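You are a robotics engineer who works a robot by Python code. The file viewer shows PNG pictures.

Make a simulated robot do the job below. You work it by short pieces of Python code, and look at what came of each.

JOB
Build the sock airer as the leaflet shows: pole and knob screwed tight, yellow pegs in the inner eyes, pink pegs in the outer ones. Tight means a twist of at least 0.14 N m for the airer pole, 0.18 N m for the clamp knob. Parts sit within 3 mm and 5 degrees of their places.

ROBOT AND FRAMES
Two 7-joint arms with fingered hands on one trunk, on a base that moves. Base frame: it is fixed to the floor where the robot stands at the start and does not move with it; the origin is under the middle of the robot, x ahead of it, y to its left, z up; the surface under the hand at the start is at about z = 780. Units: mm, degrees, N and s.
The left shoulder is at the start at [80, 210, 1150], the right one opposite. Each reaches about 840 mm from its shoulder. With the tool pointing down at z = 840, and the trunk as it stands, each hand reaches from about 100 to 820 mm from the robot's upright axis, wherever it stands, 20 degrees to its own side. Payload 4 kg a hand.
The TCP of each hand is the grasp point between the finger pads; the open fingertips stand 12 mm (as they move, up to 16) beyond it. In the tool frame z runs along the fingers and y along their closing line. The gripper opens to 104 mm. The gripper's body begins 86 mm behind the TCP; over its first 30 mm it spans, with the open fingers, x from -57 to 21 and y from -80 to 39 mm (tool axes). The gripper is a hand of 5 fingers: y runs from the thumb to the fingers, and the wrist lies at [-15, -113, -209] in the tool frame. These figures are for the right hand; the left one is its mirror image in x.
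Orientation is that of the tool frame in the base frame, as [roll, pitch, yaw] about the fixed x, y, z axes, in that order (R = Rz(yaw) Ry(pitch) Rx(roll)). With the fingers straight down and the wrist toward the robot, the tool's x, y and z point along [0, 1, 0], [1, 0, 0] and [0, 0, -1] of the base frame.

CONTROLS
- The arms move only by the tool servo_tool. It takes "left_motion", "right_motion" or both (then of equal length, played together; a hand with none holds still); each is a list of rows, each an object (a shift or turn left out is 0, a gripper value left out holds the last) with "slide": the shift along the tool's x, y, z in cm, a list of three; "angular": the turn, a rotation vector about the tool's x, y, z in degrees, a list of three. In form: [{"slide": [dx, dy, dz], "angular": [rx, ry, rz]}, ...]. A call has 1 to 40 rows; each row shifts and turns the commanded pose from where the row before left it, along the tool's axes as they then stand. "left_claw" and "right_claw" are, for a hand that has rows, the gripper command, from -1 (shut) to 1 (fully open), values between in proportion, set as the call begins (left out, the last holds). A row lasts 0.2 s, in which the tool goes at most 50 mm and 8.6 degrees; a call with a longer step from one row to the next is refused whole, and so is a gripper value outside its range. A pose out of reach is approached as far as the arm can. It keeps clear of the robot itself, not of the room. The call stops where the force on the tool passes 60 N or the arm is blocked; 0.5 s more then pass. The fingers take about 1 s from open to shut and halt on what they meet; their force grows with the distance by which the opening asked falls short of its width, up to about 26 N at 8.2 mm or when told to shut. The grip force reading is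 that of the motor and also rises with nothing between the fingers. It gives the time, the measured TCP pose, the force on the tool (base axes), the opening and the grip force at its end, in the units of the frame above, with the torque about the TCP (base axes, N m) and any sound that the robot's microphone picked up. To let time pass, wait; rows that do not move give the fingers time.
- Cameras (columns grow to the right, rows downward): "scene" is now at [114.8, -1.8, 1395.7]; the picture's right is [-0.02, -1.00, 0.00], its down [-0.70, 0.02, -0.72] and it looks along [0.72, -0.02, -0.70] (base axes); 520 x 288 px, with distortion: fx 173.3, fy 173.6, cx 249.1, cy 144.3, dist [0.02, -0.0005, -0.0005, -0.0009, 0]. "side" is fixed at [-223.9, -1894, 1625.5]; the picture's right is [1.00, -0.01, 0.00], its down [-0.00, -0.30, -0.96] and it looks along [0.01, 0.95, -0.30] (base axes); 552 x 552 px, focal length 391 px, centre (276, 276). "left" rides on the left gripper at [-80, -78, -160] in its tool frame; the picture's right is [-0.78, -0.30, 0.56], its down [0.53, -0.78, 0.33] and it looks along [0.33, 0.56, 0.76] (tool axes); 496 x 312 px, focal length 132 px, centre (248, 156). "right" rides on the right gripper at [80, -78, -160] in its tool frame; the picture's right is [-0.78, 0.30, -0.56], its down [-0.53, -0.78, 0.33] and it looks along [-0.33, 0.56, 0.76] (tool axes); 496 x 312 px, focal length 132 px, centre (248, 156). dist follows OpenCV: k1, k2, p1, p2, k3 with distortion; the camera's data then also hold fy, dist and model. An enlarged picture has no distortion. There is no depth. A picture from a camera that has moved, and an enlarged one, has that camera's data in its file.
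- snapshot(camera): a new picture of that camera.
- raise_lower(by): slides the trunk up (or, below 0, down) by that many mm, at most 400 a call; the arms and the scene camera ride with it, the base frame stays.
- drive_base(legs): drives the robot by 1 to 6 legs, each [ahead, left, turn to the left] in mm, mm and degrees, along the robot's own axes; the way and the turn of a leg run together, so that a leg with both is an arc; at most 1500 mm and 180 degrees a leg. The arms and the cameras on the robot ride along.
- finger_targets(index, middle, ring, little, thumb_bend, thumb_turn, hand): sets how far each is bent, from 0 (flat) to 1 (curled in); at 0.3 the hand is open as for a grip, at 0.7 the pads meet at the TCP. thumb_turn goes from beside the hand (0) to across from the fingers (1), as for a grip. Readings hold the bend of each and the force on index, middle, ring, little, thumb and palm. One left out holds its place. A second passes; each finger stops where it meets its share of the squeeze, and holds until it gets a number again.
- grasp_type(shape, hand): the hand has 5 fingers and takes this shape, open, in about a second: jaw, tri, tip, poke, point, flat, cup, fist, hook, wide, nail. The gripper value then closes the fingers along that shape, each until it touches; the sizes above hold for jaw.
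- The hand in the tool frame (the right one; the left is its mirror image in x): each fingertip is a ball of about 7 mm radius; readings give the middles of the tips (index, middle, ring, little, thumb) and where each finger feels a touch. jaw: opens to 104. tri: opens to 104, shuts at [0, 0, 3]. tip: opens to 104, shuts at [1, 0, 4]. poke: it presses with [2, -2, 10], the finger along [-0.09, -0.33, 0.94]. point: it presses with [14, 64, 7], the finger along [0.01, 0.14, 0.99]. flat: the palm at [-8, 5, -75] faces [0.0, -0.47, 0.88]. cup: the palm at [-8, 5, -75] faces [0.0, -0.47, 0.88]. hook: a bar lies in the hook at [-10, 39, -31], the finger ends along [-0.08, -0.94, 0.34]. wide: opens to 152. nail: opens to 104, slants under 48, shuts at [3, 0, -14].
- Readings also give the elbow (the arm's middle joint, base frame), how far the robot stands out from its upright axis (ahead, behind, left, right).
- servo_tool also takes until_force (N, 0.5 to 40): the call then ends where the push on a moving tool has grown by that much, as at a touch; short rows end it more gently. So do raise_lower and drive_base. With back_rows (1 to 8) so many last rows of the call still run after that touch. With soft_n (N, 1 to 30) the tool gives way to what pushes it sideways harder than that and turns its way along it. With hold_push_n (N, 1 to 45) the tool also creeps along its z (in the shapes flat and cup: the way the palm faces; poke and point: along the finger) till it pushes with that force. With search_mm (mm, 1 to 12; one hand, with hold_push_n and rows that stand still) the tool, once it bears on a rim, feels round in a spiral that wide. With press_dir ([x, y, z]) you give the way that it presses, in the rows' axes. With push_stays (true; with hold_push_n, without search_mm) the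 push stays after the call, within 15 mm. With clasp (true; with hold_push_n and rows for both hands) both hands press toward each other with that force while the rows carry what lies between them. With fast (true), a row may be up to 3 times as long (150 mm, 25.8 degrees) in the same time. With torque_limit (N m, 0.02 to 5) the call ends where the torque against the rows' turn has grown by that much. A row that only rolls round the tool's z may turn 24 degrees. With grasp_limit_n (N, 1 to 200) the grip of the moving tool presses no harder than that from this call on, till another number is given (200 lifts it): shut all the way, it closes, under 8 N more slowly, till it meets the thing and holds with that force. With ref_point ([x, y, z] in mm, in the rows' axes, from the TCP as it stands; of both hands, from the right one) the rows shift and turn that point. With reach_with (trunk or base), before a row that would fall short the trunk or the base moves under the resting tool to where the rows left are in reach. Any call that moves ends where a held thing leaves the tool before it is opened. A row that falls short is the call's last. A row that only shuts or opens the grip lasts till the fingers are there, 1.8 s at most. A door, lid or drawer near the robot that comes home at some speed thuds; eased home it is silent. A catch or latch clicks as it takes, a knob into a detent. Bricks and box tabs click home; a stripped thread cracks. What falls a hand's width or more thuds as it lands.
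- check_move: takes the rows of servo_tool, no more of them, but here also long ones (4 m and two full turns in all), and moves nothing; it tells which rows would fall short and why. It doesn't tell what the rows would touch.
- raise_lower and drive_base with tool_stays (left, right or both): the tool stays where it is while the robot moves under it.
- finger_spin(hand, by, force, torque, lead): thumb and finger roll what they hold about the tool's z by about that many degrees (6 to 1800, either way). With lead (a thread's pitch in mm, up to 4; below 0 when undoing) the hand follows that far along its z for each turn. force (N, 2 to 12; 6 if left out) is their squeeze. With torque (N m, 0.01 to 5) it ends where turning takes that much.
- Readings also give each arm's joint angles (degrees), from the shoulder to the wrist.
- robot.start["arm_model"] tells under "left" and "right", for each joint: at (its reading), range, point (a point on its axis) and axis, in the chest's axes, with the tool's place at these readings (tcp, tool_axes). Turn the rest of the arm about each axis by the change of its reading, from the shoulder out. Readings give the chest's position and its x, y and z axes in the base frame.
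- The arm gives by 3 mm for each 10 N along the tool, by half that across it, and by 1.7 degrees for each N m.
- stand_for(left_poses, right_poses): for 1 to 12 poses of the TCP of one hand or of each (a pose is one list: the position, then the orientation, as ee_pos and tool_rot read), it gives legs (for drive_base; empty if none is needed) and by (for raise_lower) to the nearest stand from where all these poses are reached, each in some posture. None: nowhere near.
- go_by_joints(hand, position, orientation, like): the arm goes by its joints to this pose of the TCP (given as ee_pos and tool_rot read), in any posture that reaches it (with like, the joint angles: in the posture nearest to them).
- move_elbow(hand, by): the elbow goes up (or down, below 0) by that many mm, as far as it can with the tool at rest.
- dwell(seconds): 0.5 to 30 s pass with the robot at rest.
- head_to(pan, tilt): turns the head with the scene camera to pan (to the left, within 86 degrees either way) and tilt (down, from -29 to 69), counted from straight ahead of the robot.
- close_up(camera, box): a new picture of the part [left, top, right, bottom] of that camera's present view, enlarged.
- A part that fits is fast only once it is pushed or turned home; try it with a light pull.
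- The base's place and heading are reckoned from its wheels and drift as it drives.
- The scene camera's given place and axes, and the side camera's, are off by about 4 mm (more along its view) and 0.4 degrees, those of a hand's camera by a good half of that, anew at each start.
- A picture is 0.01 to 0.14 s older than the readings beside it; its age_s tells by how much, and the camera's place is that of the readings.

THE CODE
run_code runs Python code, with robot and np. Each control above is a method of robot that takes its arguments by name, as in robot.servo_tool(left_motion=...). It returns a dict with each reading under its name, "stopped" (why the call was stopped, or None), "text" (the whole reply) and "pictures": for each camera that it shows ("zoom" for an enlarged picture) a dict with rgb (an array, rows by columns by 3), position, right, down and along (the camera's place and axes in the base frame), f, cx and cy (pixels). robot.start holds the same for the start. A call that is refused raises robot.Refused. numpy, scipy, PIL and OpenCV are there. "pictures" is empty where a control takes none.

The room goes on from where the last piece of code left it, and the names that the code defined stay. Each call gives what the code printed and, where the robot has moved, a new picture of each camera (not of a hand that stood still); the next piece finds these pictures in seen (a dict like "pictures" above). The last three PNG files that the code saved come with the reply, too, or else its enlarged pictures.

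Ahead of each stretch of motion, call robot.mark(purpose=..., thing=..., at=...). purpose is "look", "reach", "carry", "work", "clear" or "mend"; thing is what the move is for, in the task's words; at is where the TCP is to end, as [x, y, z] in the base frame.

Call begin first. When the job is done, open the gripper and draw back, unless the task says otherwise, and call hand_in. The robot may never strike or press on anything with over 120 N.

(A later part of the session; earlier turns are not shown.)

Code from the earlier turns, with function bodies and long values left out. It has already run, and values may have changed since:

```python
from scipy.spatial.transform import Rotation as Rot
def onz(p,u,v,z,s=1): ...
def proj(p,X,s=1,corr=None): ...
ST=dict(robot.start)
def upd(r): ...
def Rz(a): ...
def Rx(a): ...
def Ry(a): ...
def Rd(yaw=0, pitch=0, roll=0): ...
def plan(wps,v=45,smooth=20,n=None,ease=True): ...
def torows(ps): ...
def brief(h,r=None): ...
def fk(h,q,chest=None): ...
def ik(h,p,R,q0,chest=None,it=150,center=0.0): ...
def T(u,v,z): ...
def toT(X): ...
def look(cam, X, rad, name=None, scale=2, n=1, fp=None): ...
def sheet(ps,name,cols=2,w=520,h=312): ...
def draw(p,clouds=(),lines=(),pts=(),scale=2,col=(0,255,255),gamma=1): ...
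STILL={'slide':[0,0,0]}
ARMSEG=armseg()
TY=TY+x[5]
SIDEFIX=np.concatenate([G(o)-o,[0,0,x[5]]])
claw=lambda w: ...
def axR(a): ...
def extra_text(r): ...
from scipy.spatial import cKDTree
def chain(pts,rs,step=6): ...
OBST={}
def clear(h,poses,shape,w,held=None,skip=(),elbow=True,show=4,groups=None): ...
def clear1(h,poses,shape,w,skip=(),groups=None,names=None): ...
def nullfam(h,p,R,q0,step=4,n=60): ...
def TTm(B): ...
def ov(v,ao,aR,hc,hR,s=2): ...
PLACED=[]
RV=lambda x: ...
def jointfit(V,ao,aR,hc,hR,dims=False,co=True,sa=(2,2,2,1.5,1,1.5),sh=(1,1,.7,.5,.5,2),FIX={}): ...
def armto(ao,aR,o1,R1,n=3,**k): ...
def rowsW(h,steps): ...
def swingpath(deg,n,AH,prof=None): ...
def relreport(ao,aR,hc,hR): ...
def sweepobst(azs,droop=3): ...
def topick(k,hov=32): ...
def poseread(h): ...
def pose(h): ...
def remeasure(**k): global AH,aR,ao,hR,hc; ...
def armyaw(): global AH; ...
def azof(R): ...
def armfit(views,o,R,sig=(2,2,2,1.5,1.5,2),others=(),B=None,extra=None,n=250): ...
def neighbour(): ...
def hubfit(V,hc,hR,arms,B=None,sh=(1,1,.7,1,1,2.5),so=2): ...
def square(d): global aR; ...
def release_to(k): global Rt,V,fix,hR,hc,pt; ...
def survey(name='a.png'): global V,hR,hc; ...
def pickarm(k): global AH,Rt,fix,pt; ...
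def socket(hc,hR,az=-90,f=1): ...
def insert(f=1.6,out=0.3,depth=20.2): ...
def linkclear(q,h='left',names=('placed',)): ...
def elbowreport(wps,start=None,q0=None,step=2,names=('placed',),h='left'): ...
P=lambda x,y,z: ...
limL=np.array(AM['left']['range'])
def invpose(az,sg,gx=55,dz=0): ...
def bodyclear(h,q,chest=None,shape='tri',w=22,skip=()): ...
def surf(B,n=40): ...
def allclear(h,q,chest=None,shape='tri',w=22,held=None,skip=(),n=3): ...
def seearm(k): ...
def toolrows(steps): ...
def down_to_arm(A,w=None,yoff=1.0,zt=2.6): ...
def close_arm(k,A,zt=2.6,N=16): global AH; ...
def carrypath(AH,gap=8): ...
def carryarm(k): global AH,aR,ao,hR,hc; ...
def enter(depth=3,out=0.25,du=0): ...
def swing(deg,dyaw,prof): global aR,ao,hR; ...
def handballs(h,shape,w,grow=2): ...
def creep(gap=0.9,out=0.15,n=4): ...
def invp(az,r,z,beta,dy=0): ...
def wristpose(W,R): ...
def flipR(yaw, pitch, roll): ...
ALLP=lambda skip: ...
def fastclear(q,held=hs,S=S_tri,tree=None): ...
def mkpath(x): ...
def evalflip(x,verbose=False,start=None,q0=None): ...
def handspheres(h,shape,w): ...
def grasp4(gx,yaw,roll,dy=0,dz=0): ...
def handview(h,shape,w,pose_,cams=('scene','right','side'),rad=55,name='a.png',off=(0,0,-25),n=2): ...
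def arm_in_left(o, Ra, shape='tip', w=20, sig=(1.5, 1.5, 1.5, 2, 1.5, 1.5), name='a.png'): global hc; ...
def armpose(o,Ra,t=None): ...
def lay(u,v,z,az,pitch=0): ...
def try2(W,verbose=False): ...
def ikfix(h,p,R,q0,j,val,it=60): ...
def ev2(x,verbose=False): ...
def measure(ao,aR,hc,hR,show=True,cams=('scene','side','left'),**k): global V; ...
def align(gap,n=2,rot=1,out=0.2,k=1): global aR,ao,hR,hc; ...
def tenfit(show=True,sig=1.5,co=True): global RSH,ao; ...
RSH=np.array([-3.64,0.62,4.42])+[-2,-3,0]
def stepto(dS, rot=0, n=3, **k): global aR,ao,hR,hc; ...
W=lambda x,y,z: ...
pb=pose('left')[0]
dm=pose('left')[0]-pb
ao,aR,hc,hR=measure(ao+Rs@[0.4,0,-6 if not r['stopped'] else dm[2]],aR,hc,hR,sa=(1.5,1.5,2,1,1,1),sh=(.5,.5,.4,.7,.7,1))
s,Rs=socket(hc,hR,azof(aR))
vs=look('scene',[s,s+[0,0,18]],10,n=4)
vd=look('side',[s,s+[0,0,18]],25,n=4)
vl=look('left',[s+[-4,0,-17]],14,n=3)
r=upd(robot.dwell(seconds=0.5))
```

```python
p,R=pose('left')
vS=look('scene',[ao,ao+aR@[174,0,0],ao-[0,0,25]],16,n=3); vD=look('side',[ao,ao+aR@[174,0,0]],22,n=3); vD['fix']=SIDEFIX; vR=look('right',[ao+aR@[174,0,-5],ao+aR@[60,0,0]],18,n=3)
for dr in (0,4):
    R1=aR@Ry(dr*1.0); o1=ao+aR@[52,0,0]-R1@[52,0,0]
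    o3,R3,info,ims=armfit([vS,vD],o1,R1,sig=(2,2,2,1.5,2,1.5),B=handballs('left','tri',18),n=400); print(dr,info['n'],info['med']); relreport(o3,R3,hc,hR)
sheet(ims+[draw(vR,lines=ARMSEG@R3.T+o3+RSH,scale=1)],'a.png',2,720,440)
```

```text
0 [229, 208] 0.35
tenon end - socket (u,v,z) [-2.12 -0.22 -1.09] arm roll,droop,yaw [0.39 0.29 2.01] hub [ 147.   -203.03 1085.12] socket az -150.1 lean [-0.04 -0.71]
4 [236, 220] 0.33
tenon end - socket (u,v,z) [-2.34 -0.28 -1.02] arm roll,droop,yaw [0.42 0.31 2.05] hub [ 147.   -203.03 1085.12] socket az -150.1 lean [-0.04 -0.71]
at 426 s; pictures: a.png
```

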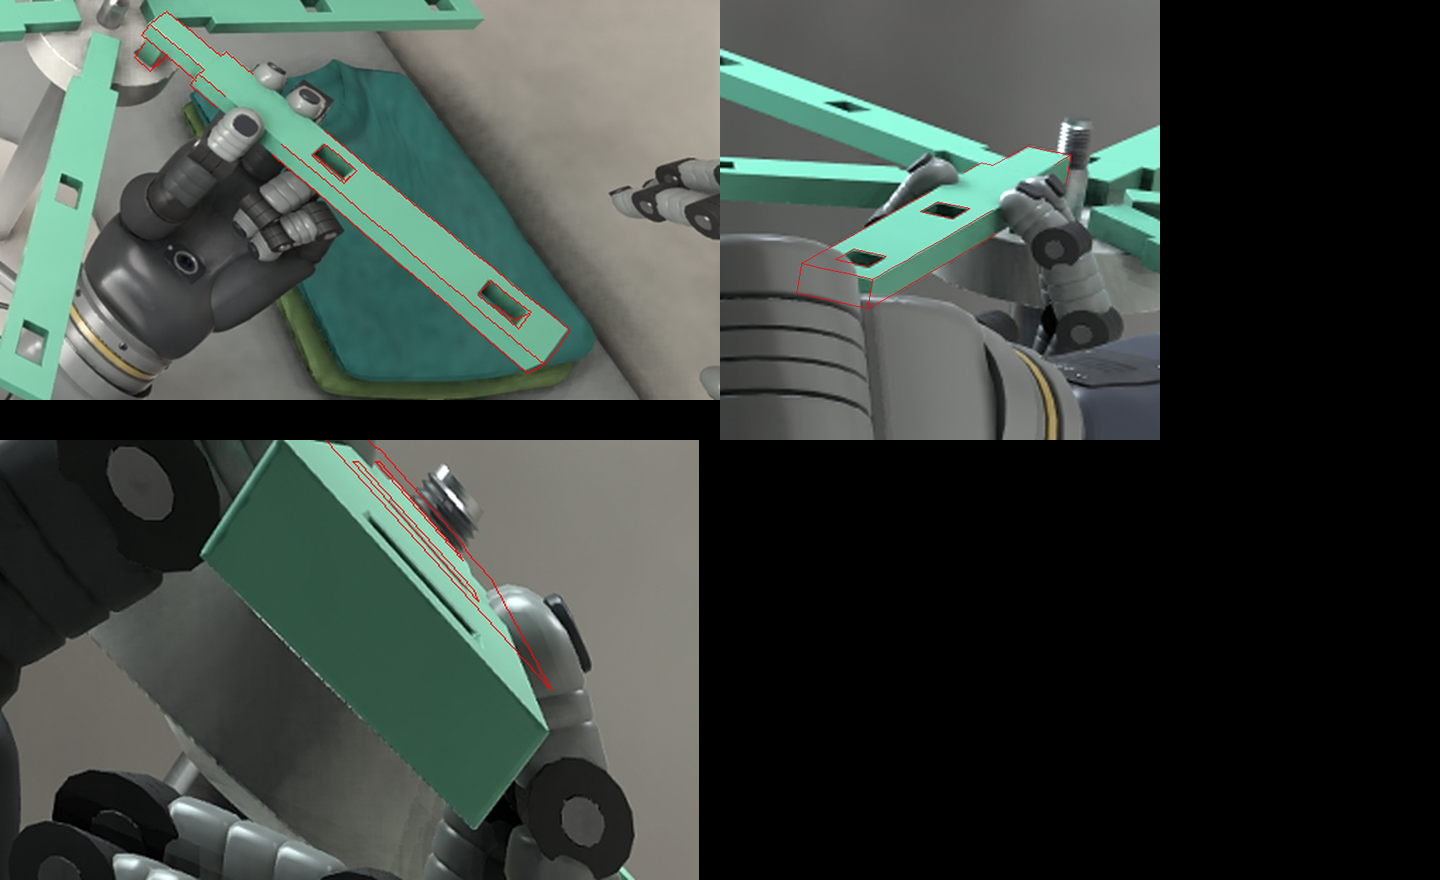

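```python
s,Rs=socket(hc,hR,azof(aR),f=0.6); W=lambda x,y,z:Rz(-TY)@Rs@[x,y,z]
pb=pose('left')[0]
r=upd(robot.servo_tool(left_motion=rowsW('left',[W(-0.1,0,-1.5),W(-0.1,0,-2.5),W(-0.1,0,-3.5),W(0,0,-4),W(0,0,-3.5),W(0,0,-2),W(0,0,-1.3)]),until_force=1.8)); brief('left'); dm=pose('left')[0]-pb; print(Rs.T@dm)
ao,aR,hc,hR=measure(ao+Rs@[-.3,0,dm[2]],aR,hc,hR,sa=(1.5,1.5,2,1,1,1),sh=(.5,.5,.4,.7,.7,1.5))
```

```text
left t 427.8 pos [696.0, -311.1, 1094.4] rot [-1.9, -1.1, -139.0] F [0.9, 0.6, 0.6] T [0.05, -0.02, -0.03] open 15.3 grip 15.5 ff [8.1, 7.2, 0.0, 0.1, 15.4, 0.0] q [88.3, -54.7, -66.9, 39.6, 89.3, -92.7, 13.9] elbow [394.6, -127.9, 1083.0] stopped None
[ -1.46   1.22 -17.13]
[181, 53, 173] 0.25 [-0.59  0.94  0.66  0.13  0.05 -0.01 -1.78  0.19  5.03 -0.83  0.05  0.16]
tenon end - socket (u,v,z) [  0.33  -0.24 -18.43] arm roll,droop,yaw [0.51 1.43 0.95] hub [ 146.76 -202.69 1085.26] socket az -149.5 lean [-0.06 -0.95]
at 428 s; pictures: scene, left, side, a.png
```

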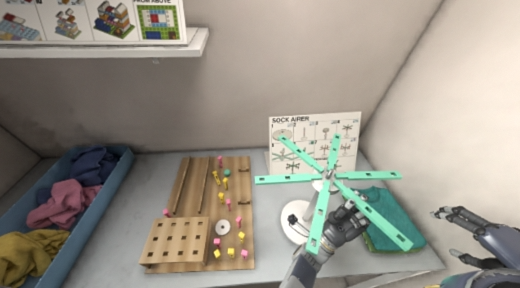

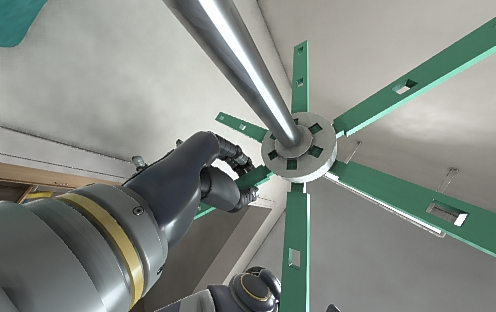

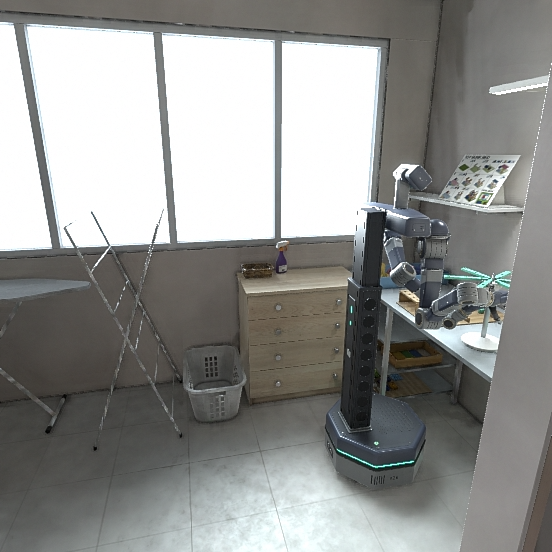

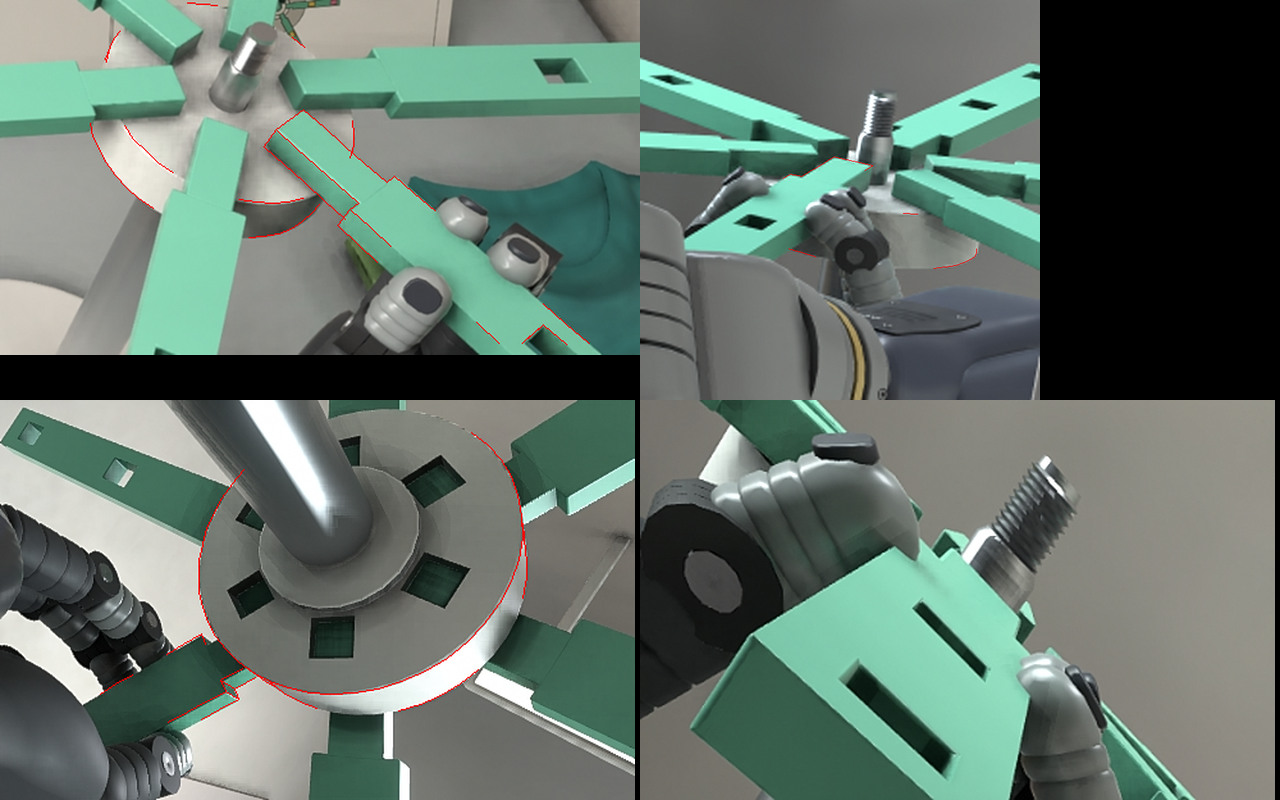

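```python
pb=pose('left')[0]
r=upd(robot.servo_tool(left_motion=rowsW('left',[W(0.15,0,-0.6),W(0.1,0,-0.6),W(0,0,-0.5)]),until_force=1.5)); brief('left'); dm=pose('left')[0]-pb; print(Rs.T@dm)
ao,aR,hc,hR=measure(ao+Rs@[0,0,-1],aR,hc,hR,sa=(1.5,1.5,2,1,1,1),sh=(.5,.5,.4,.7,.7,1.5))
vl=look('left',[hc+[-2,0,-17]],40,n=3); im=draw(vl,scale=2,gamma=0.6); im.save('b.png')
```

```text
left t 428.6 pos [694.8, -310.7, 1090.9] rot [-1.9, -1.1, -139.0] F [0.8, -0.3, 2.1] T [0.04, -0.02, -0.02] open 15.3 grip 16.3 ff [8.1, 7.2, 0.0, 0.1, 15.1, 0.0] q [88.4, -54.5, -66.9, 39.2, 89.3, -92.9, 13.7] elbow [396.8, -129.4, 1079.2] stopped None
[ 2.12 -1.35 -2.2 ]
[184, 66, 172] 0.26 [-0.48  1.34  0.57  0.03 -0.44  0.08 -4.25 -0.1   4.5  -0.83  0.1   0.67]
tenon end - socket (u,v,z) [  0.24   0.25 -18.35] arm roll,droop,yaw [0.47 1.15 0.19] hub [ 146.53 -202.91 1085.38] socket az -149.1 lean [-0.96 -1.32]
at 429 s; pictures: scene, side, a.png, b.png
```

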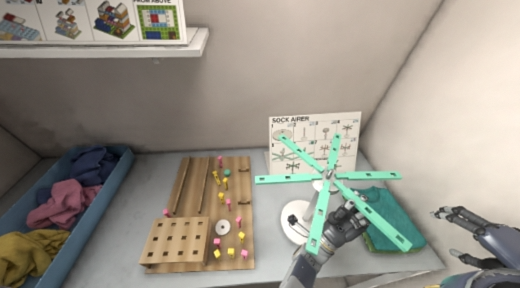

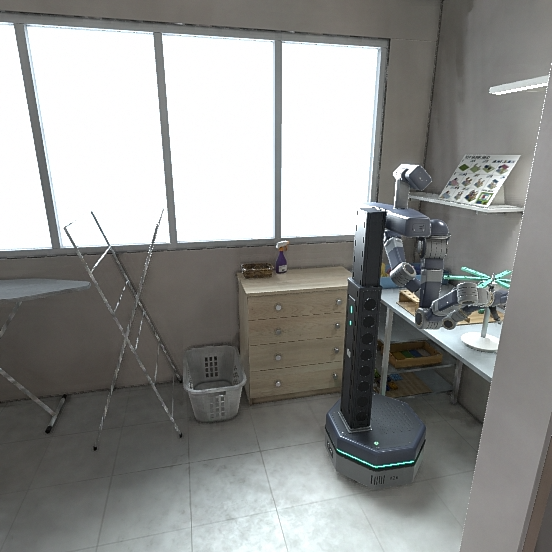

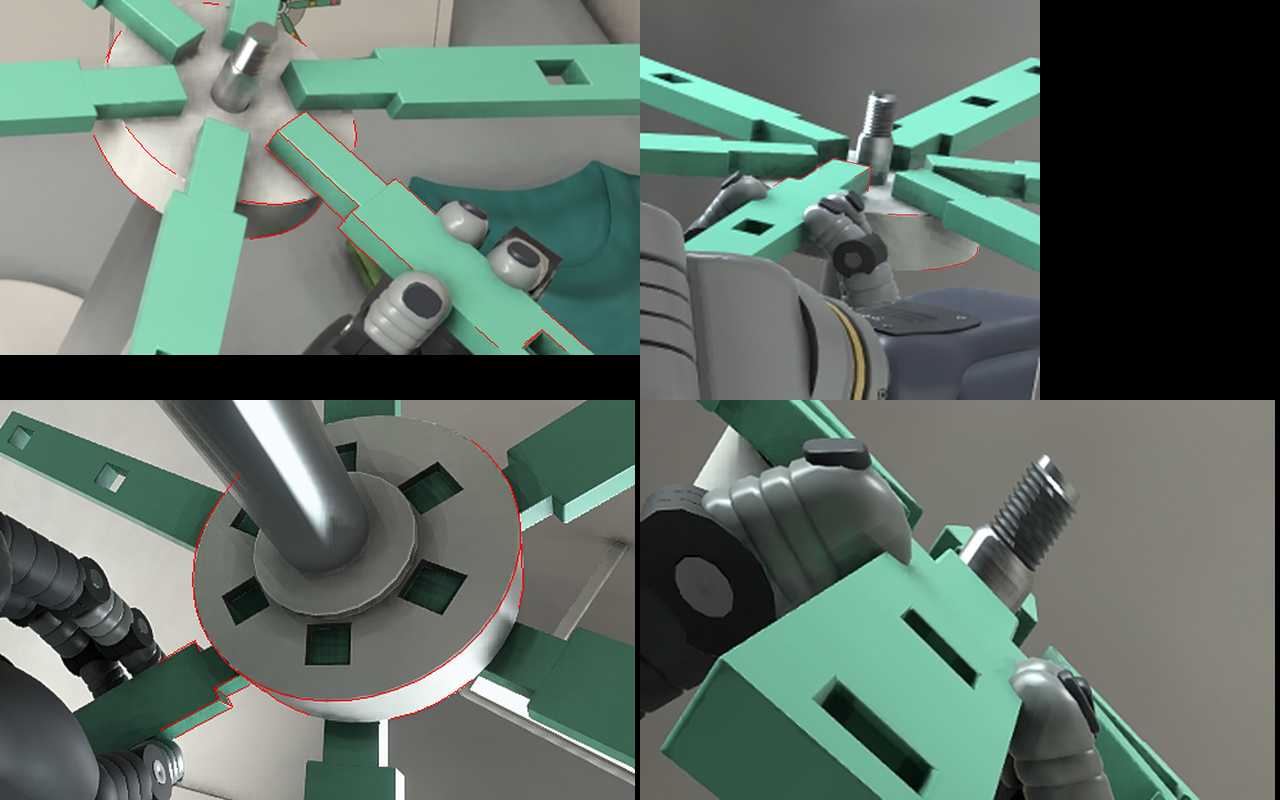

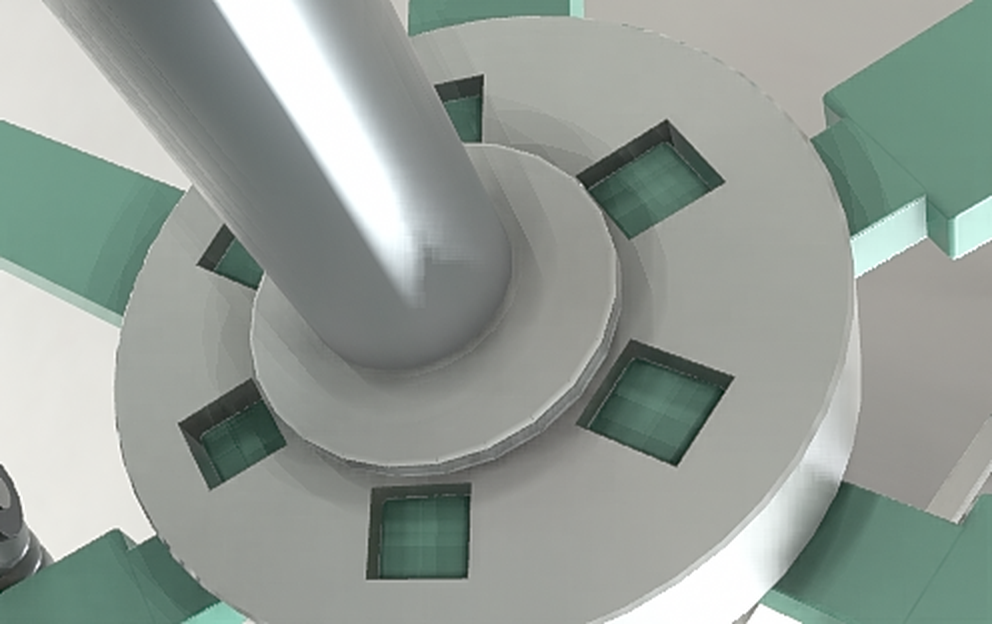

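```python
pairs={211:((179,423),(201,436)),150:((371,487),(385,499)),90:((632,340),(640,358)),30:((667,120),(666,141)),-30:((484,75),(476,96)),-89:((197,265),(216,272))}
for a_,(c0,c1) in pairs.items():
    P0=onz(vl,c0[0],c0[1],1085.3-22+4.5,2); ds=np.arange(0,8,0.05); uv=proj(vl,P0+ds[:,None]*np.array([0,0,1.]),2); k=np.linalg.norm(uv-np.array(c1),axis=1).argmin()
    print(a_,'recess',round(ds[k],2),'resid px',np.round(uv[k]-c1,1))
for o_,R_ in PLACED: print(toT(o_),round(azof(R_),1))
```

```text
211 recess 5.5 resid px [-3.   3.5]
150 recess 4.4 resid px [-1.3  1.4]
90 recess 4.5 resid px [-0.5  0.3]
30 recess 3.8 resid px [ 6.4 -1.8]
-30 recess 3.0 resid px [14.5 -6.6]
-89 recess 3.7 resid px [-7.   6.3]
[ 170.97 -215.47 1095.74] -29.8
[ 170.57 -188.56 1095.4 ] 30.4
[ 147.31 -174.79 1095.73] 90.1
[ 125.06 -190.03 1095.75] 150.7
[ 148.01 -229.48 1095.65] -89.7
at 429 s; pictures: none, as the robot has not moved
```

```python
PLACED.append((ao.copy(),aR.copy()))
OBST.pop('A4',None)
WC=T(131.8,115,797)
for h in ('left','right'):
  for shape in ('tri','tip'):
    res=[]
    for yaw in range(-60,91,10):
      for roll in ((0,) if shape=='tri' else (-20,-10,0,10,20)):
        R=Rd(TY+yaw,0,roll); c=clear1(h,[(WC+[0,0,dz],R) for dz in (0,15,30,50)],shape,66,skip=('washer',)); res.append((c[0],yaw,roll,c[1],c[2]))
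    print(h,shape,sorted(res,reverse=True)[:5])
```

```text
left tri [(2.3, -50, 0, 'rack', 'thumb'), (-2.6, -60, 0, 'rack', 'thumb'), (-4.2, -40, 0, 'P4', 'fingers'), (-6.2, 50, 0, 'rack', 'curled'), (-7.8, 60, 0, 'rack', 'fingers')]
left tip [(7.6, 10, 20, 'P3', 'thumb'), (5.3, 0, 20, 'P3', 'palm'), (4.2, -20, 10, 'P2', 'thumb'), (3.8, -10, 20, 'P3', 'palm'), (3.3, -10, 10, 'rack', 'curled')]
right tri [(6.7, 30, 0, 'rack', 'index'), (6.0, 20, 0, 'P3', 'curled'), (2.5, 40, 0, 'rack', 'index'), (2.2, 10, 0, 'P3', 'curled'), (-2.1, 50, 0, 'rack', 'index')]
right tip [(7.8, 30, 0, 'rack', 'index'), (6.0, 20, 0, 'P3', 'curled'), (5.4, 0, -10, 'P2', 'thumb'), (4.3, 10, -10, 'P2', 'thumb'), (4.1, 40, 0, 'rack', 'index')]
at 429 s; pictures: none, as the robot has not moved
```

```python
sweepobst([-29,31,91,151,211,271])
for yaw in (22,26,30,34):
  for w in (62,66):
    R=Rd(TY+yaw); print(yaw,w,[(n,c[0],c[1]) for n,c in clear('right',[(WC+[0,0,dz],R) for dz in (0,10,20,30,40,50,60,70)],'tri',w,skip=('washer','table'),elbow=False,show=0)[:6]])
qR=np.array(ST['right_joint angles']); print(toT(pose('right')[0]),Rz(-TY)@pose('right')[1])
def famreport(h,p,R,q0,shape='tri',w=66,skip=('washer',),step=10):
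    F=nullfam(h,p,R,q0,step=step,n=30)
    for q in F[::2]:
        pts=fk(h,q)[2]; c=np.array(chain([pts[5],pts[3],pts[1]],[48,62,55],25)); B=TTm(c)
        d=min((float((t.query(B[:,:3])[0]-B[:,3]).min()),k) for k,t in OBST.items())
        print(np.round(q),np.round(toT(pts[3])),round(d[0]),d[1])
print('washer'); famreport('right',WC,Rd(TY+28),[30,30,0,100,0,-40,0])
print('spindle'); famreport('right',T(146,-202,1106),Rd(TY+28),qR)
```

```text
22 62 [('P3', 7.1, 'curled'), ('P2', 8.7, 'thumb'), ('rack', 10.5, 'index'), ('P4', 11.1, 'curled'), ('Y4', 20.4, 'fingers'), ('Y3', 29.6, 'wrist')]
22 66 [('P3', 7.1, 'curled'), ('P2', 8.5, 'thumb'), ('rack', 10.5, 'index'), ('P4', 11.1, 'curled'), ('Y4', 18.9, 'fingers'), ('Y3', 29.6, 'wrist')]
26 62 [('rack', 8.5, 'index'), ('P3', 9.4, 'curled'), ('P2', 9.5, 'thumb'), ('P4', 10.7, 'curled'), ('Y4', 23.1, 'fingers'), ('Y3', 28.6, 'wrist')]
26 66 [('rack', 8.5, 'index'), ('P2', 9.4, 'thumb'), ('P3', 9.4, 'curled'), ('P4', 10.7, 'curled'), ('Y4', 21.7, 'fingers'), ('Y3', 28.6, 'wrist')]
30 62 [('rack', 6.7, 'index'), ('P2', 10.6, 'thumb'), ('P4', 10.7, 'curled'), ('P3', 11.8, 'curled'), ('Y4', 26.0, 'fingers'), ('Y3', 28.0, 'wrist')]
30 66 [('rack', 6.7, 'index'), ('P2', 10.5, 'thumb'), ('P4', 10.7, 'curled'), ('P3', 11.8, 'curled'), ('Y4', 24.7, 'fingers'), ('Y3', 28.0, 'wrist')]
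34 62 [('rack', 5.1, 'index'), ('P4', 9.4, 'curled'), ('P2', 12.1, 'thumb'), ('P3', 14.4, 'curled'), ('Y3', 27.7, 'wrist'), ('Y4', 29.1, 'fingers')]
34 66 [('rack', 5.0, 'index'), ('P4', 9.4, 'curled'), ('P2', 12.0, 'thumb'), ('P3', 14.4, 'curled'), ('Y3', 27.7, 'wrist'), ('Y4', 28.0, 'fingers')]
[  13.43 -451.8  1043.88] [[-0.15  0.8   0.59]
 [ 0.98  0.21 -0.03]
 [-0.14  0.57 -0.81]]
washer
[ -20.   89. -147.   91.   29.  -46.  131.] [ 125.  -94. 1256.] 8 placed
[ -11.   82. -137.   91.   27.  -51.  118.] [ 134. -140. 1220.] -3 placed
[  -4.   74. -128.   91.   24.  -56.  106.] [ 130. -183. 1175.] -14 placed
[   3.   64. -119.   91.   19.  -60.   94.] [ 112. -217. 1126.] -50 placed
[   8.   54. -111.   91.   14.  -64.   81.] [  80. -241. 1077.] -57 placed
[  13.   43. -103.   91.    8.  -66.   69.] [  37. -251. 1031.] -27 placed
[ 15.  32. -94.  91.   2. -67.  57.] [ -13. -248.  993.] 8 placed
[ 15.  22. -83.  91.  -4. -66.  45.] [ -62. -232.  967.] 37 placed
[  8.  14. -69.  91.  -8. -66.  37.] [-100. -213.  954.] 44 placed
[ -2.  10. -54.  91. -11. -65.  32.] [-121. -200.  949.] 49 placed
[-15.   8. -39.  91. -12. -64.  29.] [-134. -191.  947.] 52 placed
[-28.   7. -24.  91. -13. -64.  27.] [-142. -184.  947.] 54 placed
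[-41.   6.  -9.  91. -14. -64.  25.] [-149. -179.  946.] 56 placed
[-55.   6.   6.  91. -14. -63.  23.] [-155. -173.  946.] 57 placed
[-68.   7.  20.  91. -15. -63.  22.] [-162. -168.  947.] 59 placed
[-81.   7.  35.  91. -16. -62.  20.] [-169. -161.  947.] 61 placed
[-94.   9.  50.  91. -17. -62.  17.] [-179. -151.  949.] 64 placed
[-105.   13.   65.   91.  -19.  -60.   13.] [-194. -134.  952.] 68 placed
spindle
[ 89. 122. -87. 125. 113. -38.   9.] [-177. -442. 1403.] 161 placed
[ 87. 110. -81. 125. 103. -49.  14.] [-169. -468. 1348.] 161 placed
[ 85.  98. -76. 125.  95. -61.  16.] [-155. -483. 1285.] 158 placed
[ 81.  86. -69. 125.  89. -74.  17.] [-135. -483. 1220.] 133 placed
[ 76.  75. -62. 125.  82. -86.  16.] [-110. -468. 1160.] 99 placed
[ 69.  65. -54. 125.  76. -98.  14.] [ -82. -440. 1109.] 56 placed
[  61.   57.  -44.  125.   70. -108.   10.] [ -56. -404. 1070.] 13 placed
at 429 s; pictures: none, as the robot has not moved
```

```python
res=[]
for yaw in range(-180,180,4):
    R=Rd(TY+yaw); c=clear('left',[(WC+[0,0,dz],R) for dz in (0,15,30,50,70)],'tri',63,skip=('washer','table'),elbow=False,show=0)
    res.append((c[0][1][0],yaw,[(n,k[0],k[1]) for n,k in c[:4]]))
for r_ in sorted(res,reverse=True)[:8]: print(r_)
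res=[]
for yaw in range(-100,90,5):
  for roll in (-30,-20,-10,0,10,15,20,25,30,40):
    R=Rd(TY+yaw,0,roll); c=clear('left',[(WC-R[:,2]*dz,R) for dz in (0,20,40,70)],'tip',63,skip=('washer','table'),elbow=False,show=0)
    res.append((c[0][1][0],yaw,roll,[(n,k[0],k[1]) for n,k in c[:4]]))
for r_ in sorted(res,reverse=True)[:10]: print(r_)
```

```text
(3.6, -48, [('rack', 3.6, 'thumb'), ('P4', 4.5, 'fingers'), ('P3', 12.2, 'index'), ('P2', 14.0, 'thumb')])
(3.1, -144, [('P3', 3.1, 'curled'), ('rack', 4.0, 'thumb'), ('Y3', 10.0, 'fingers'), ('P2', 15.6, 'fingers')])
(1.7, -140, [('rack', 1.7, 'thumb'), ('P3', 2.3, 'curled'), ('Y3', 8.6, 'fingers'), ('P2', 17.6, 'index')])
(1.4, -52, [('rack', 1.4, 'thumb'), ('P4', 8.9, 'fingers'), ('P3', 10.8, 'index'), ('P2', 16.0, 'thumb')])
(1.0, -148, [('P3', 1.0, 'curled'), ('rack', 6.3, 'thumb'), ('P2', 11.5, 'fingers'), ('Y3', 12.4, 'fingers')])
(0.3, -44, [('P4', 0.3, 'fingers'), ('rack', 4.9, 'curled'), ('P2', 12.4, 'thumb'), ('P3', 13.8, 'index')])
(-0.3, -136, [('rack', -0.3, 'thumb'), ('P3', 2.2, 'curled'), ('Y3', 8.2, 'fingers'), ('P4', 16.4, 'curled')])
(-0.5, -56, [('rack', -0.5, 'thumb'), ('P3', 7.2, 'fingers'), ('P4', 10.8, 'curled'), ('P2', 18.1, 'thumb')])
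(8.4, -5, 15, [('rack', 8.4, 'curled'), ('P2', 9.7, 'thumb'), ('P3', 11.9, 'palm'), ('P4', 13.2, 'indextip')])
(7.3, 0, 15, [('rack', 7.3, 'curled'), ('P4', 11.0, 'index'), ('P3', 12.5, 'palm'), ('P2', 13.0, 'thumb')])
(6.6, -10, 15, [('P2', 6.6, 'thumb'), ('rack', 8.4, 'curled'), ('P3', 10.8, 'palm'), ('P4', 15.4, 'indextip')])
(6.5, 5, 20, [('P3', 6.5, 'palm'), ('P4', 8.9, 'index'), ('rack', 11.5, 'curled'), ('Y3', 14.9, 'thumb')])
(6.2, 10, 20, [('P4', 6.2, 'index'), ('P3', 7.6, 'thumb'), ('rack', 10.5, 'curled'), ('Y3', 15.0, 'thumb')])
(6.2, 5, 15, [('rack', 6.2, 'curled'), ('P4', 9.0, 'index'), ('P3', 13.3, 'palm'), ('P2', 15.2, 'thumb')])
(5.4, 10, 15, [('rack', 5.4, 'curled'), ('P4', 6.9, 'index'), ('P3', 13.7, 'thumb'), ('P2', 17.1, 'thumbtip')])
(5.3, 0, 20, [('P3', 5.3, 'palm'), ('P4', 11.7, 'index'), ('rack', 12.6, 'curled'), ('P2', 13.8, 'thumb')])
(5.3, -45, 0, [('rack', 5.3, 'thumb'), ('P2', 12.8, 'thumb'), ('P4', 13.6, 'curled'), ('P3', 14.0, 'index')])
(4.6, 15, 15, [('rack', 4.6, 'curled'), ('P4', 5.2, 'index'), ('P3', 10.0, 'thumb'), ('P2', 18.6, 'thumbtip')])
at 429 s; pictures: none, as the robot has not moved
```

```python
res=[]
for yaw in range(-56,-28,3):
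  for roll in (-8,-4,0,4,8):
    R=Rd(TY+yaw,0,roll); c=clear('left',[(WC+[0,0,dz],R) for dz in (0,15,30,50,70,90)],'tip',63,skip=('washer','table'),elbow=False,show=0)
    sc=min(k[0]+(3 if n=='rack' else 0) for n,k in c); res.append((sc,yaw,roll,[(n,k[0],k[1]) for n,k in c[:4]]))
for r_ in sorted(res,reverse=True)[:6]: print(r_)
st3=pose('left'); q3=np.array(ST['left_joint angles'])
P=np.vstack([OBST[k].data for k in OBST if k not in('shelf',)]); BIG2=cKDTree(P)
S46=handspheres('left','tri',46)[0]
azA=azof(aR)%360; print(azA,toT(st3[0]))
def relp(out,dz,beta,dy=0):
    return st3[0]+st3[1][:,0]*out+[0,0,dz]+st3[1][:,1]*dy, st3[1]@Rx(-beta)
head=[relp(2,-18,2),relp(14,-42,16,-6)]
HOV=(T(131.8,115,905),Rd(TY-44))
def ev3(x,verbose=False):
    ps=plan([st3]+head+mkpath(x)+[(HOV[0]+[0,0,40],HOV[1]),HOV],v=45,smooth=35,ease=False); q=q3.copy(); out=[]
    for i,(p_,R_) in enumerate(ps[1:]):
        qn,e,pts=ik('left',p_,R_,q,it=30); el=toT(pts[3])
        if el[0]<-252 and el[1]<120: qn,e,pts=ikfix('left',p_,R_,qn,1,-63,it=25); el=toT(pts[3]); bad=-252-el[0]; 
        else: bad=0
        q=qn; cl=fastclear(q,held=None,S=S46,tree=BIG2); mg=np.minimum(q-limL[:,0],limL[:,1]-q); mg[1]=99
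        out.append((e,bad,cl,mg.min()))
        if verbose: print(i,np.round(toT(p_)),np.round(q),np.round(el),round(e,1),allclear('left',q,w=46,n=2))
    o=np.array(out); k=(np.arange(len(o))>2)&(np.arange(len(o))<len(o)-2)
    return o[:,0].max()*3+np.clip(o[:,1],0,None).max()*2+np.clip(38-o[k,2],0,None).max()*3+np.clip(38-o[k,2],0,None).mean()*2+np.clip(8-o[:,3],0,None).max()*3+len(ps)*1.5
x0=np.array([[20,-270,1008,-55,86,-170],[32,-100,1020,-49,81,-152],[100,20,1015,-45,51,-140],[170,110,1030,-20,45,-70]],float).ravel()
print(ev3(x0,True))
```

```text
(8.8, -44, 4, [('rack', 6.0, 'curled'), ('P2', 8.8, 'thumb'), ('P3', 9.5, 'index'), ('P4', 15.2, 'curled')])
(8.4, -47, 4, [('rack', 5.4, 'thumb'), ('P3', 8.5, 'index'), ('P2', 9.7, 'thumb'), ('P4', 14.6, 'curled')])
(7.9, -44, 0, [('rack', 4.9, 'curled'), ('P2', 12.4, 'thumb'), ('P4', 14.0, 'curled'), ('P3', 14.4, 'index')])
(7.5, -41, 4, [('rack', 4.5, 'curled'), ('P2', 8.1, 'thumb'), ('P3', 10.4, 'index'), ('P4', 16.0, 'curled')])
(7.1, -47, 0, [('rack', 4.1, 'thumb'), ('P4', 12.9, 'curled'), ('P3', 13.2, 'index'), ('P2', 13.6, 'thumb')])
(6.8, -50, 4, [('rack', 3.8, 'thumb'), ('P3', 7.6, 'index'), ('P2', 10.8, 'thumb'), ('P4', 14.2, 'curled')])
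211.04592535567647 [  75.63 -245.19 1091.23]
0 [  68. -247. 1066.] [ 82. -54. -63.  46.  89. -88.  16.] [-213.   -7. 1077.] 0.0 [(15, 'placed', 'thumbtip'), (38, 'hub', 'indextip')]
1 [  54. -252. 1044.] [ 76. -54. -59.  51.  89. -83.  14.] [-237.   -2. 1078.] 0.0 [(27, 'placed', 'thumbtip'), (35, 'table', 'wrist')]
2 [  34. -256. 1023.] [ 73. -53. -56.  50.  90. -81.   4.] [-247.    3. 1077.] 0.0 [(30, 'table', 'wrist'), (45, 'placed', 'thumbtip')]
3 [  24. -234. 1012.] [ 82. -63. -30.  55.  63. -96.  -4.] [-208.  -36. 1126.] 0.3 [(31, 'table', 'wrist'), (67, 'placed', 'thumbtip')]
4 [  26. -190. 1014.] [  80.  -64.  -27.   66.   65. -100.   -3.] [-220.  -37. 1133.] 0.1 [(36, 'table', 'wrist'), (40, 'P1', 'camera')]
5 [  29. -146. 1017.] [  78.  -65.  -25.   76.   68. -104.   -1.] [-225.  -37. 1136.] 0.0 [(40, 'P1', 'camera'), (40, 'placed', 'thumbtip')]
6 [  37. -102. 1019.] [  78.  -65.  -23.   85.   70. -105.    2.] [-226.  -37. 1136.] 0.0 [(40, 'P1', 'wrist'), (42, 'placed', 'thumbtip')]
7 [  52.  -66. 1018.] [  79.  -65.  -22.   95.   68. -104.    7.] [-223.  -38. 1137.] 0.0 [(41, 'P1', 'wrist'), (50, 'Y2', 'wrist')]
8 [  67.  -38. 1017.] [  80.  -65.  -22.  103.   66. -102.   11.] [-219.  -38. 1135.] 0.0 [(49, 'P1', 'palm'), (53, 'Y1', 'wrist')]
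9 [  83.  -11. 1016.] [  81.  -64.  -23.  110.   62. -100.   15.] [-213.  -37. 1130.] 0.0 [(52, 'P1', 'curled'), (53, 'Y3', 'palm')]
10 [  97.   14. 1016.] [ 82. -62. -25. 115.  58. -98.  17.] [-208.  -34. 1122.] 0.0 [(60, 'Y2', 'curled'), (60, 'Y3', 'curled')]
11 [ 107.   29. 1017.] [ 82. -61. -27. 119.  56. -96.  16.] [-205.  -32. 1115.] 0.0 [(61, 'placed', 'thumbtip'), (66, 'P2', 'curled')]
12 [ 115.   40. 1018.] [ 82. -60. -29. 121.  55. -93.  12.] [-206.  -29. 1111.] 0.0 [(60, 'placed', 'thumbtip'), (71, 'P2', 'curled')]
13 [ 123.   49. 1020.] [ 82. -59. -30. 123.  54. -90.   8.] [-207.  -27. 1108.] 0.0 [(61, 'placed', 'thumbtip'), (79, 'P2', 'curled')]
14 [ 130.   59. 1021.] [ 82. -58. -32. 124.  54. -87.   3.] [-208.  -25. 1104.] 0.0 [(63, 'placed', 'thumbtip'), (90, 'P2', 'curled')]
15 [ 137.   68. 1023.] [ 82. -58. -33. 126.  53. -84.  -2.] [-209.  -23. 1101.] 0.0 [(67, 'placed', 'thumbtip'), (101, 'rack', 'curled')]
16 [ 145.   77. 1025.] [ 81. -57. -34. 127.  53. -81.  -7.] [-211.  -21. 1098.] 0.0 [(73, 'placed', 'thumbtip'), (110, 'rack', 'curled')]
17 [ 152.   87. 1026.] [ 81. -57. -35. 128.  53. -78. -12.] [-212.  -19. 1095.] 0.0 [(79, 'placed', 'thumbtip'), (120, 'rack', 'curled')]
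18 [ 159.   96. 1028.] [ 81. -56. -36. 128.  53. -75. -17.] [-214.  -17. 1092.] 0.0 [(88, 'placed', 'thumbtip'), (129, 'rack', 'curled')]
19 [ 165.  105. 1028.] [ 80. -54. -37. 129.  53. -72. -23.] [-216.  -12. 1085.] 0.0 [(97, 'placed', 'thumbtip'), (135, 'rack', 'curled')]
20 [ 167.  110. 1024.] [ 80. -51. -39. 129.  51. -73. -25.] [-216.   -1. 1069.] 0.2 [(106, 'placed', 'thumbtip'), (137, 'rack', 'curled')]
21 [ 164.  111. 1018.] [ 79. -46. -41. 129.  49. -75. -25.] [-215.   15. 1049.] 0.0 [(113, 'placed', 'thumbtip'), (137, 'rack', 'curled')]
22 [ 161.  111. 1011.] [ 79. -41. -43. 129.  46. -78. -25.] [-213.   34. 1030.] 0.0 [(121, 'placed', 'thumbtip'), (131, 'P3', 'thumbtip')]
23 [ 158.  112. 1004.] [ 79. -36. -46. 129.  43. -81. -25.] [-211.   54. 1013.] 0.0 [(121, 'placed', 'indextip'), (125, 'P3', 'thumbtip')]
24 [155. 112. 997.] [ 78. -31. -50. 129.  41. -83. -25.] [-209.   75.  997.] 0.0 [(119, 'P3', 'thumbtip'), (121, 'placed', 'indextip')]
25 [152. 112. 991.] [ 78. -26. -53. 129.  38. -85. -25.] [-206.   98.  983.] 0.0 [(115, 'P2', 'thumbtip'), (115, 'P3', 'thumbtip')]
26 [149. 113. 984.] [ 77. -21. -57. 129.  36. -87. -25.] [-203.  123.  971.] 0.0 [(108, 'P2', 'thumbtip'), (111, 'P3', 'thumbtip')]
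27 [146. 113. 977.] [ 77. -16. -61. 128.  34. -88. -25.] [-198.  150.  961.] 0.1 [(102, 'P2', 'thumbtip'), (104, 'rack', 'thumbtip')]
28 [143. 114. 970.] [ 76. -10. -66. 128.  32. -90. -23.] [-193.  180.  953.] 0.1 [(95, 'P2', 'thumbtip'), (97, 'rack', 'thumbtip')]
29 [140. 114. 963.] [ 75.  -3. -71. 127.  31. -90. -21.] [-184.  216.  948.] 0.2 [(89, 'P2', 'thumbtip'), (91, 'P4', 'fingers')]
30 [137. 114. 956.] [ 72.   5. -75. 127.  31. -90. -18.] [-172.  259.  948.] 0.3 [(84, 'P2', 'thumbtip'), (84, 'P4', 'fingers')]
31 [134. 115. 945.] [ 68.  10. -77. 125.  29. -90. -17.] [-160.  285.  951.] 0.1 [(73, 'P4', 'fingers'), (75, 'P2', 'thumbtip')]
32 [132. 115. 905.] [ 75.  -9. -78. 121.  16. -91. -39.] [-192.  192.  951.] 0.1 [(39, 'P3', 'indextip'), (39, 'P4', 'fingers')]
72.02168016941695
at 429 s; pictures: none, as the robot has not moved
```

```python
robot.mark(purpose='clear',thing='arm 4',at=head[1][0].tolist())
r=upd(robot.servo_tool(left_motion=[STILL],left_claw=claw(46))); brief('left'); print(r.get('left_touch'),r.get('heard'),r['left_fingertips'])
ao,aR,hc,hR=measure(ao,aR,hc,hR,sa=(1.5,1.5,2,1,2,1.5),sh=(.5,.5,.4,1.2,1.2,1.5))
st3=pose('left')
PS3=plan([st3]+head+mkpath(x0)+[(HOV[0]+[0,0,40],HOV[1]),HOV],v=45,smooth=35,ease=True); print(len(PS3)); print(robot.check_move(left_motion=torows(PS3))['text'])
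```

```text
left t 430.3 pos [695.0, -310.8, 1090.2] rot [-1.9, -1.2, -139.0] F [0.7, -0.4, 0.0] T [0.03, -0.01, -0.02] open 46.0 grip 0.1 ff [0.1, 0.1, 0.1, 0.0, 0.0, 0.1] q [88.4, -54.5, -66.8, 39.1, 89.3, -92.9, 13.6] elbow [396.8, -129.4, 1079.2] stopped None
None None [[-8.9, 29.9, 3.6], [9.2, 30.1, 4.0], [25.1, -7.3, -56.3], [37.0, -9.2, -62.8], [-1.2, -32.5, 3.5]]
[42, 19, 135] 0.2 [-0.52  0.86  0.78  0.01 -0.    0.   -2.96  0.16  6.7  -1.34  0.22 -0.02]
tenon end - socket (u,v,z) [ -0.24   0.3  -18.54] arm roll,droop,yaw [ 0.79  1.6  -0.31] hub [ 146.9  -202.76 1085.36] socket az -148.6 lean [-0.41 -1.35]
36
every row is in reach
left fingertips at the last pose, as now bent (base frame): [[708.0, 28.0, 898.0], [718.0, 42.0, 898.0], [696.0, 77.0, 958.0], [701.0, 88.0, 964.0], [661.0, 69.0, 899.0]]
at 430 s; pictures: scene, left, side, a.png
```

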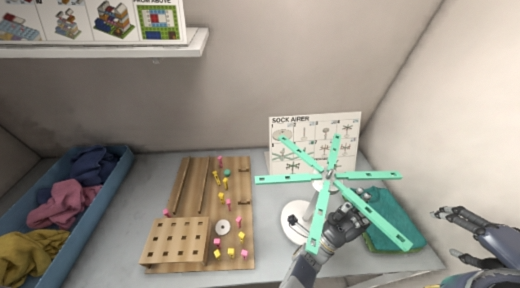

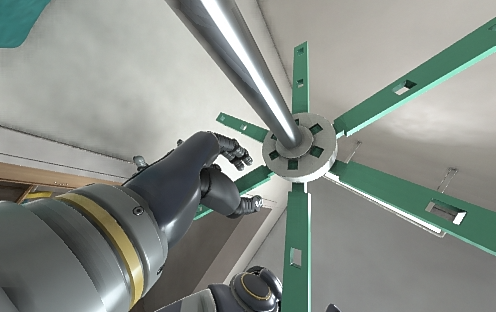

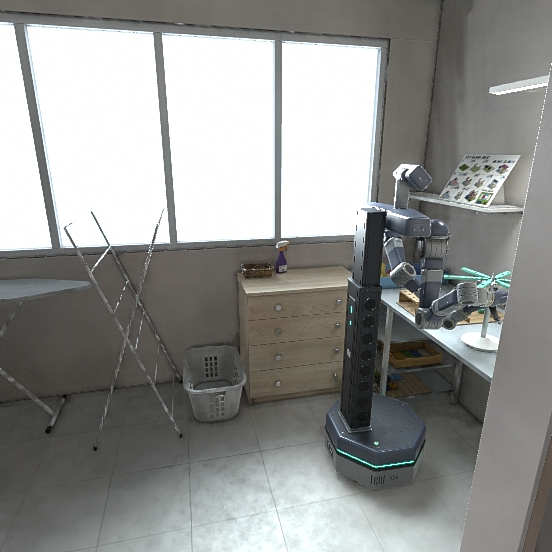

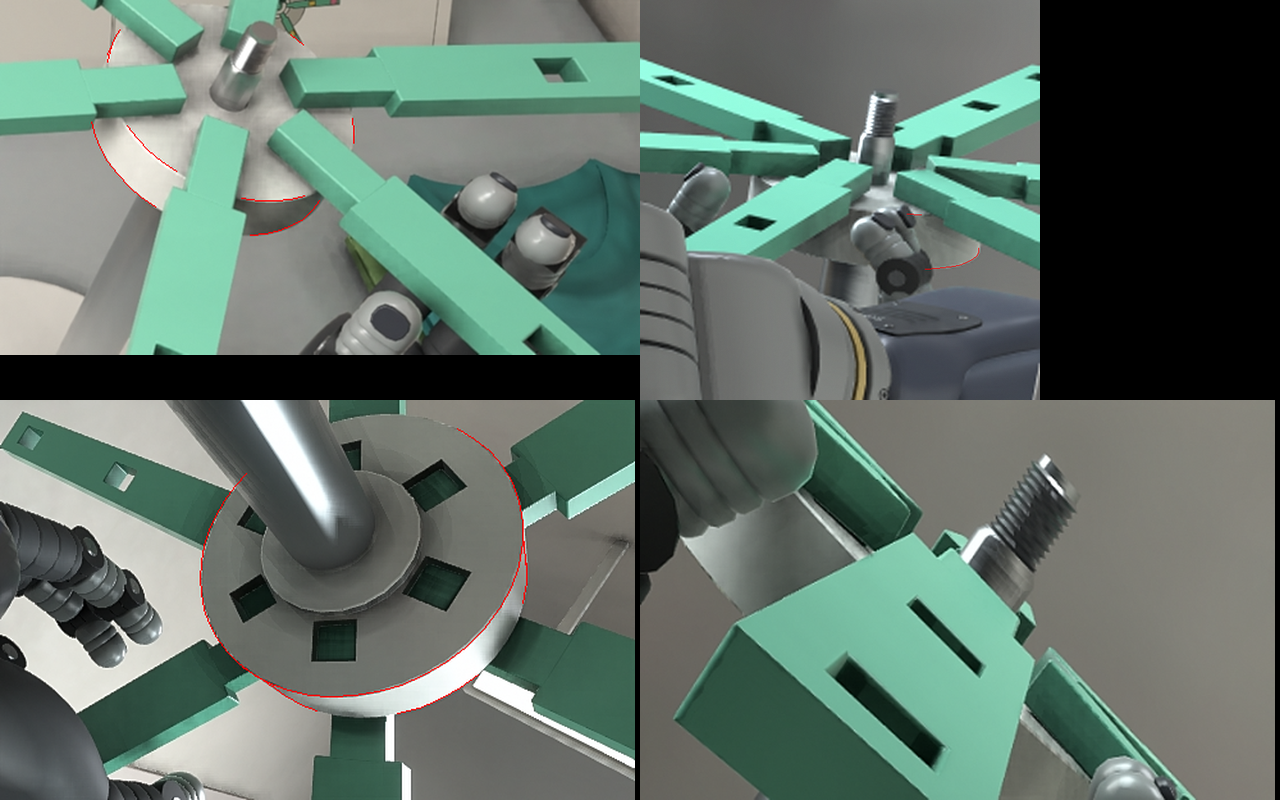

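```python
robot.mark(purpose='reach',thing='washer',at=WC.tolist())
r=upd(robot.servo_tool(left_motion=torows(PS3))); brief('left'); print(r.get('left_touch'),r.get('heard')); extra_text(r); assert not r['stopped']
p,R=pose('left'); print(toT(p),p-PS3[-1][0],Rot.from_matrix(R@PS3[-1][1].T).as_rotvec(degrees=True),ST['chest position'])
sheet([look('left',WC,75,n=2),look('scene',WC,110,n=2)],'a.png',2,720,470)
```

```text
left t 439.7 pos [688.8, 51.0, 901.3] rot [179.9, 0.2, 55.9] F [1.6, 0.7, 0.8] T [0.01, 0.04, -0.03] open 46.0 grip 0.1 ff [0.1, 0.0, 0.0, 0.0, 0.0, 0.0] q [-34.8, -2.6, 26.6, 120.7, 21.6, -86.8, -30.2] elbow [349.6, 124.5, 948.0] stopped None
None None
  > left joints allow a turn about the tool's z of: [50.0, -100.0]
[131.16 113.53 901.76] [-0.38 -1.56 -3.24] [-0.22  0.03  0.03] [336.6, -99.1, 1250.6]
at 440 s; pictures: scene, left, side, a.png
```

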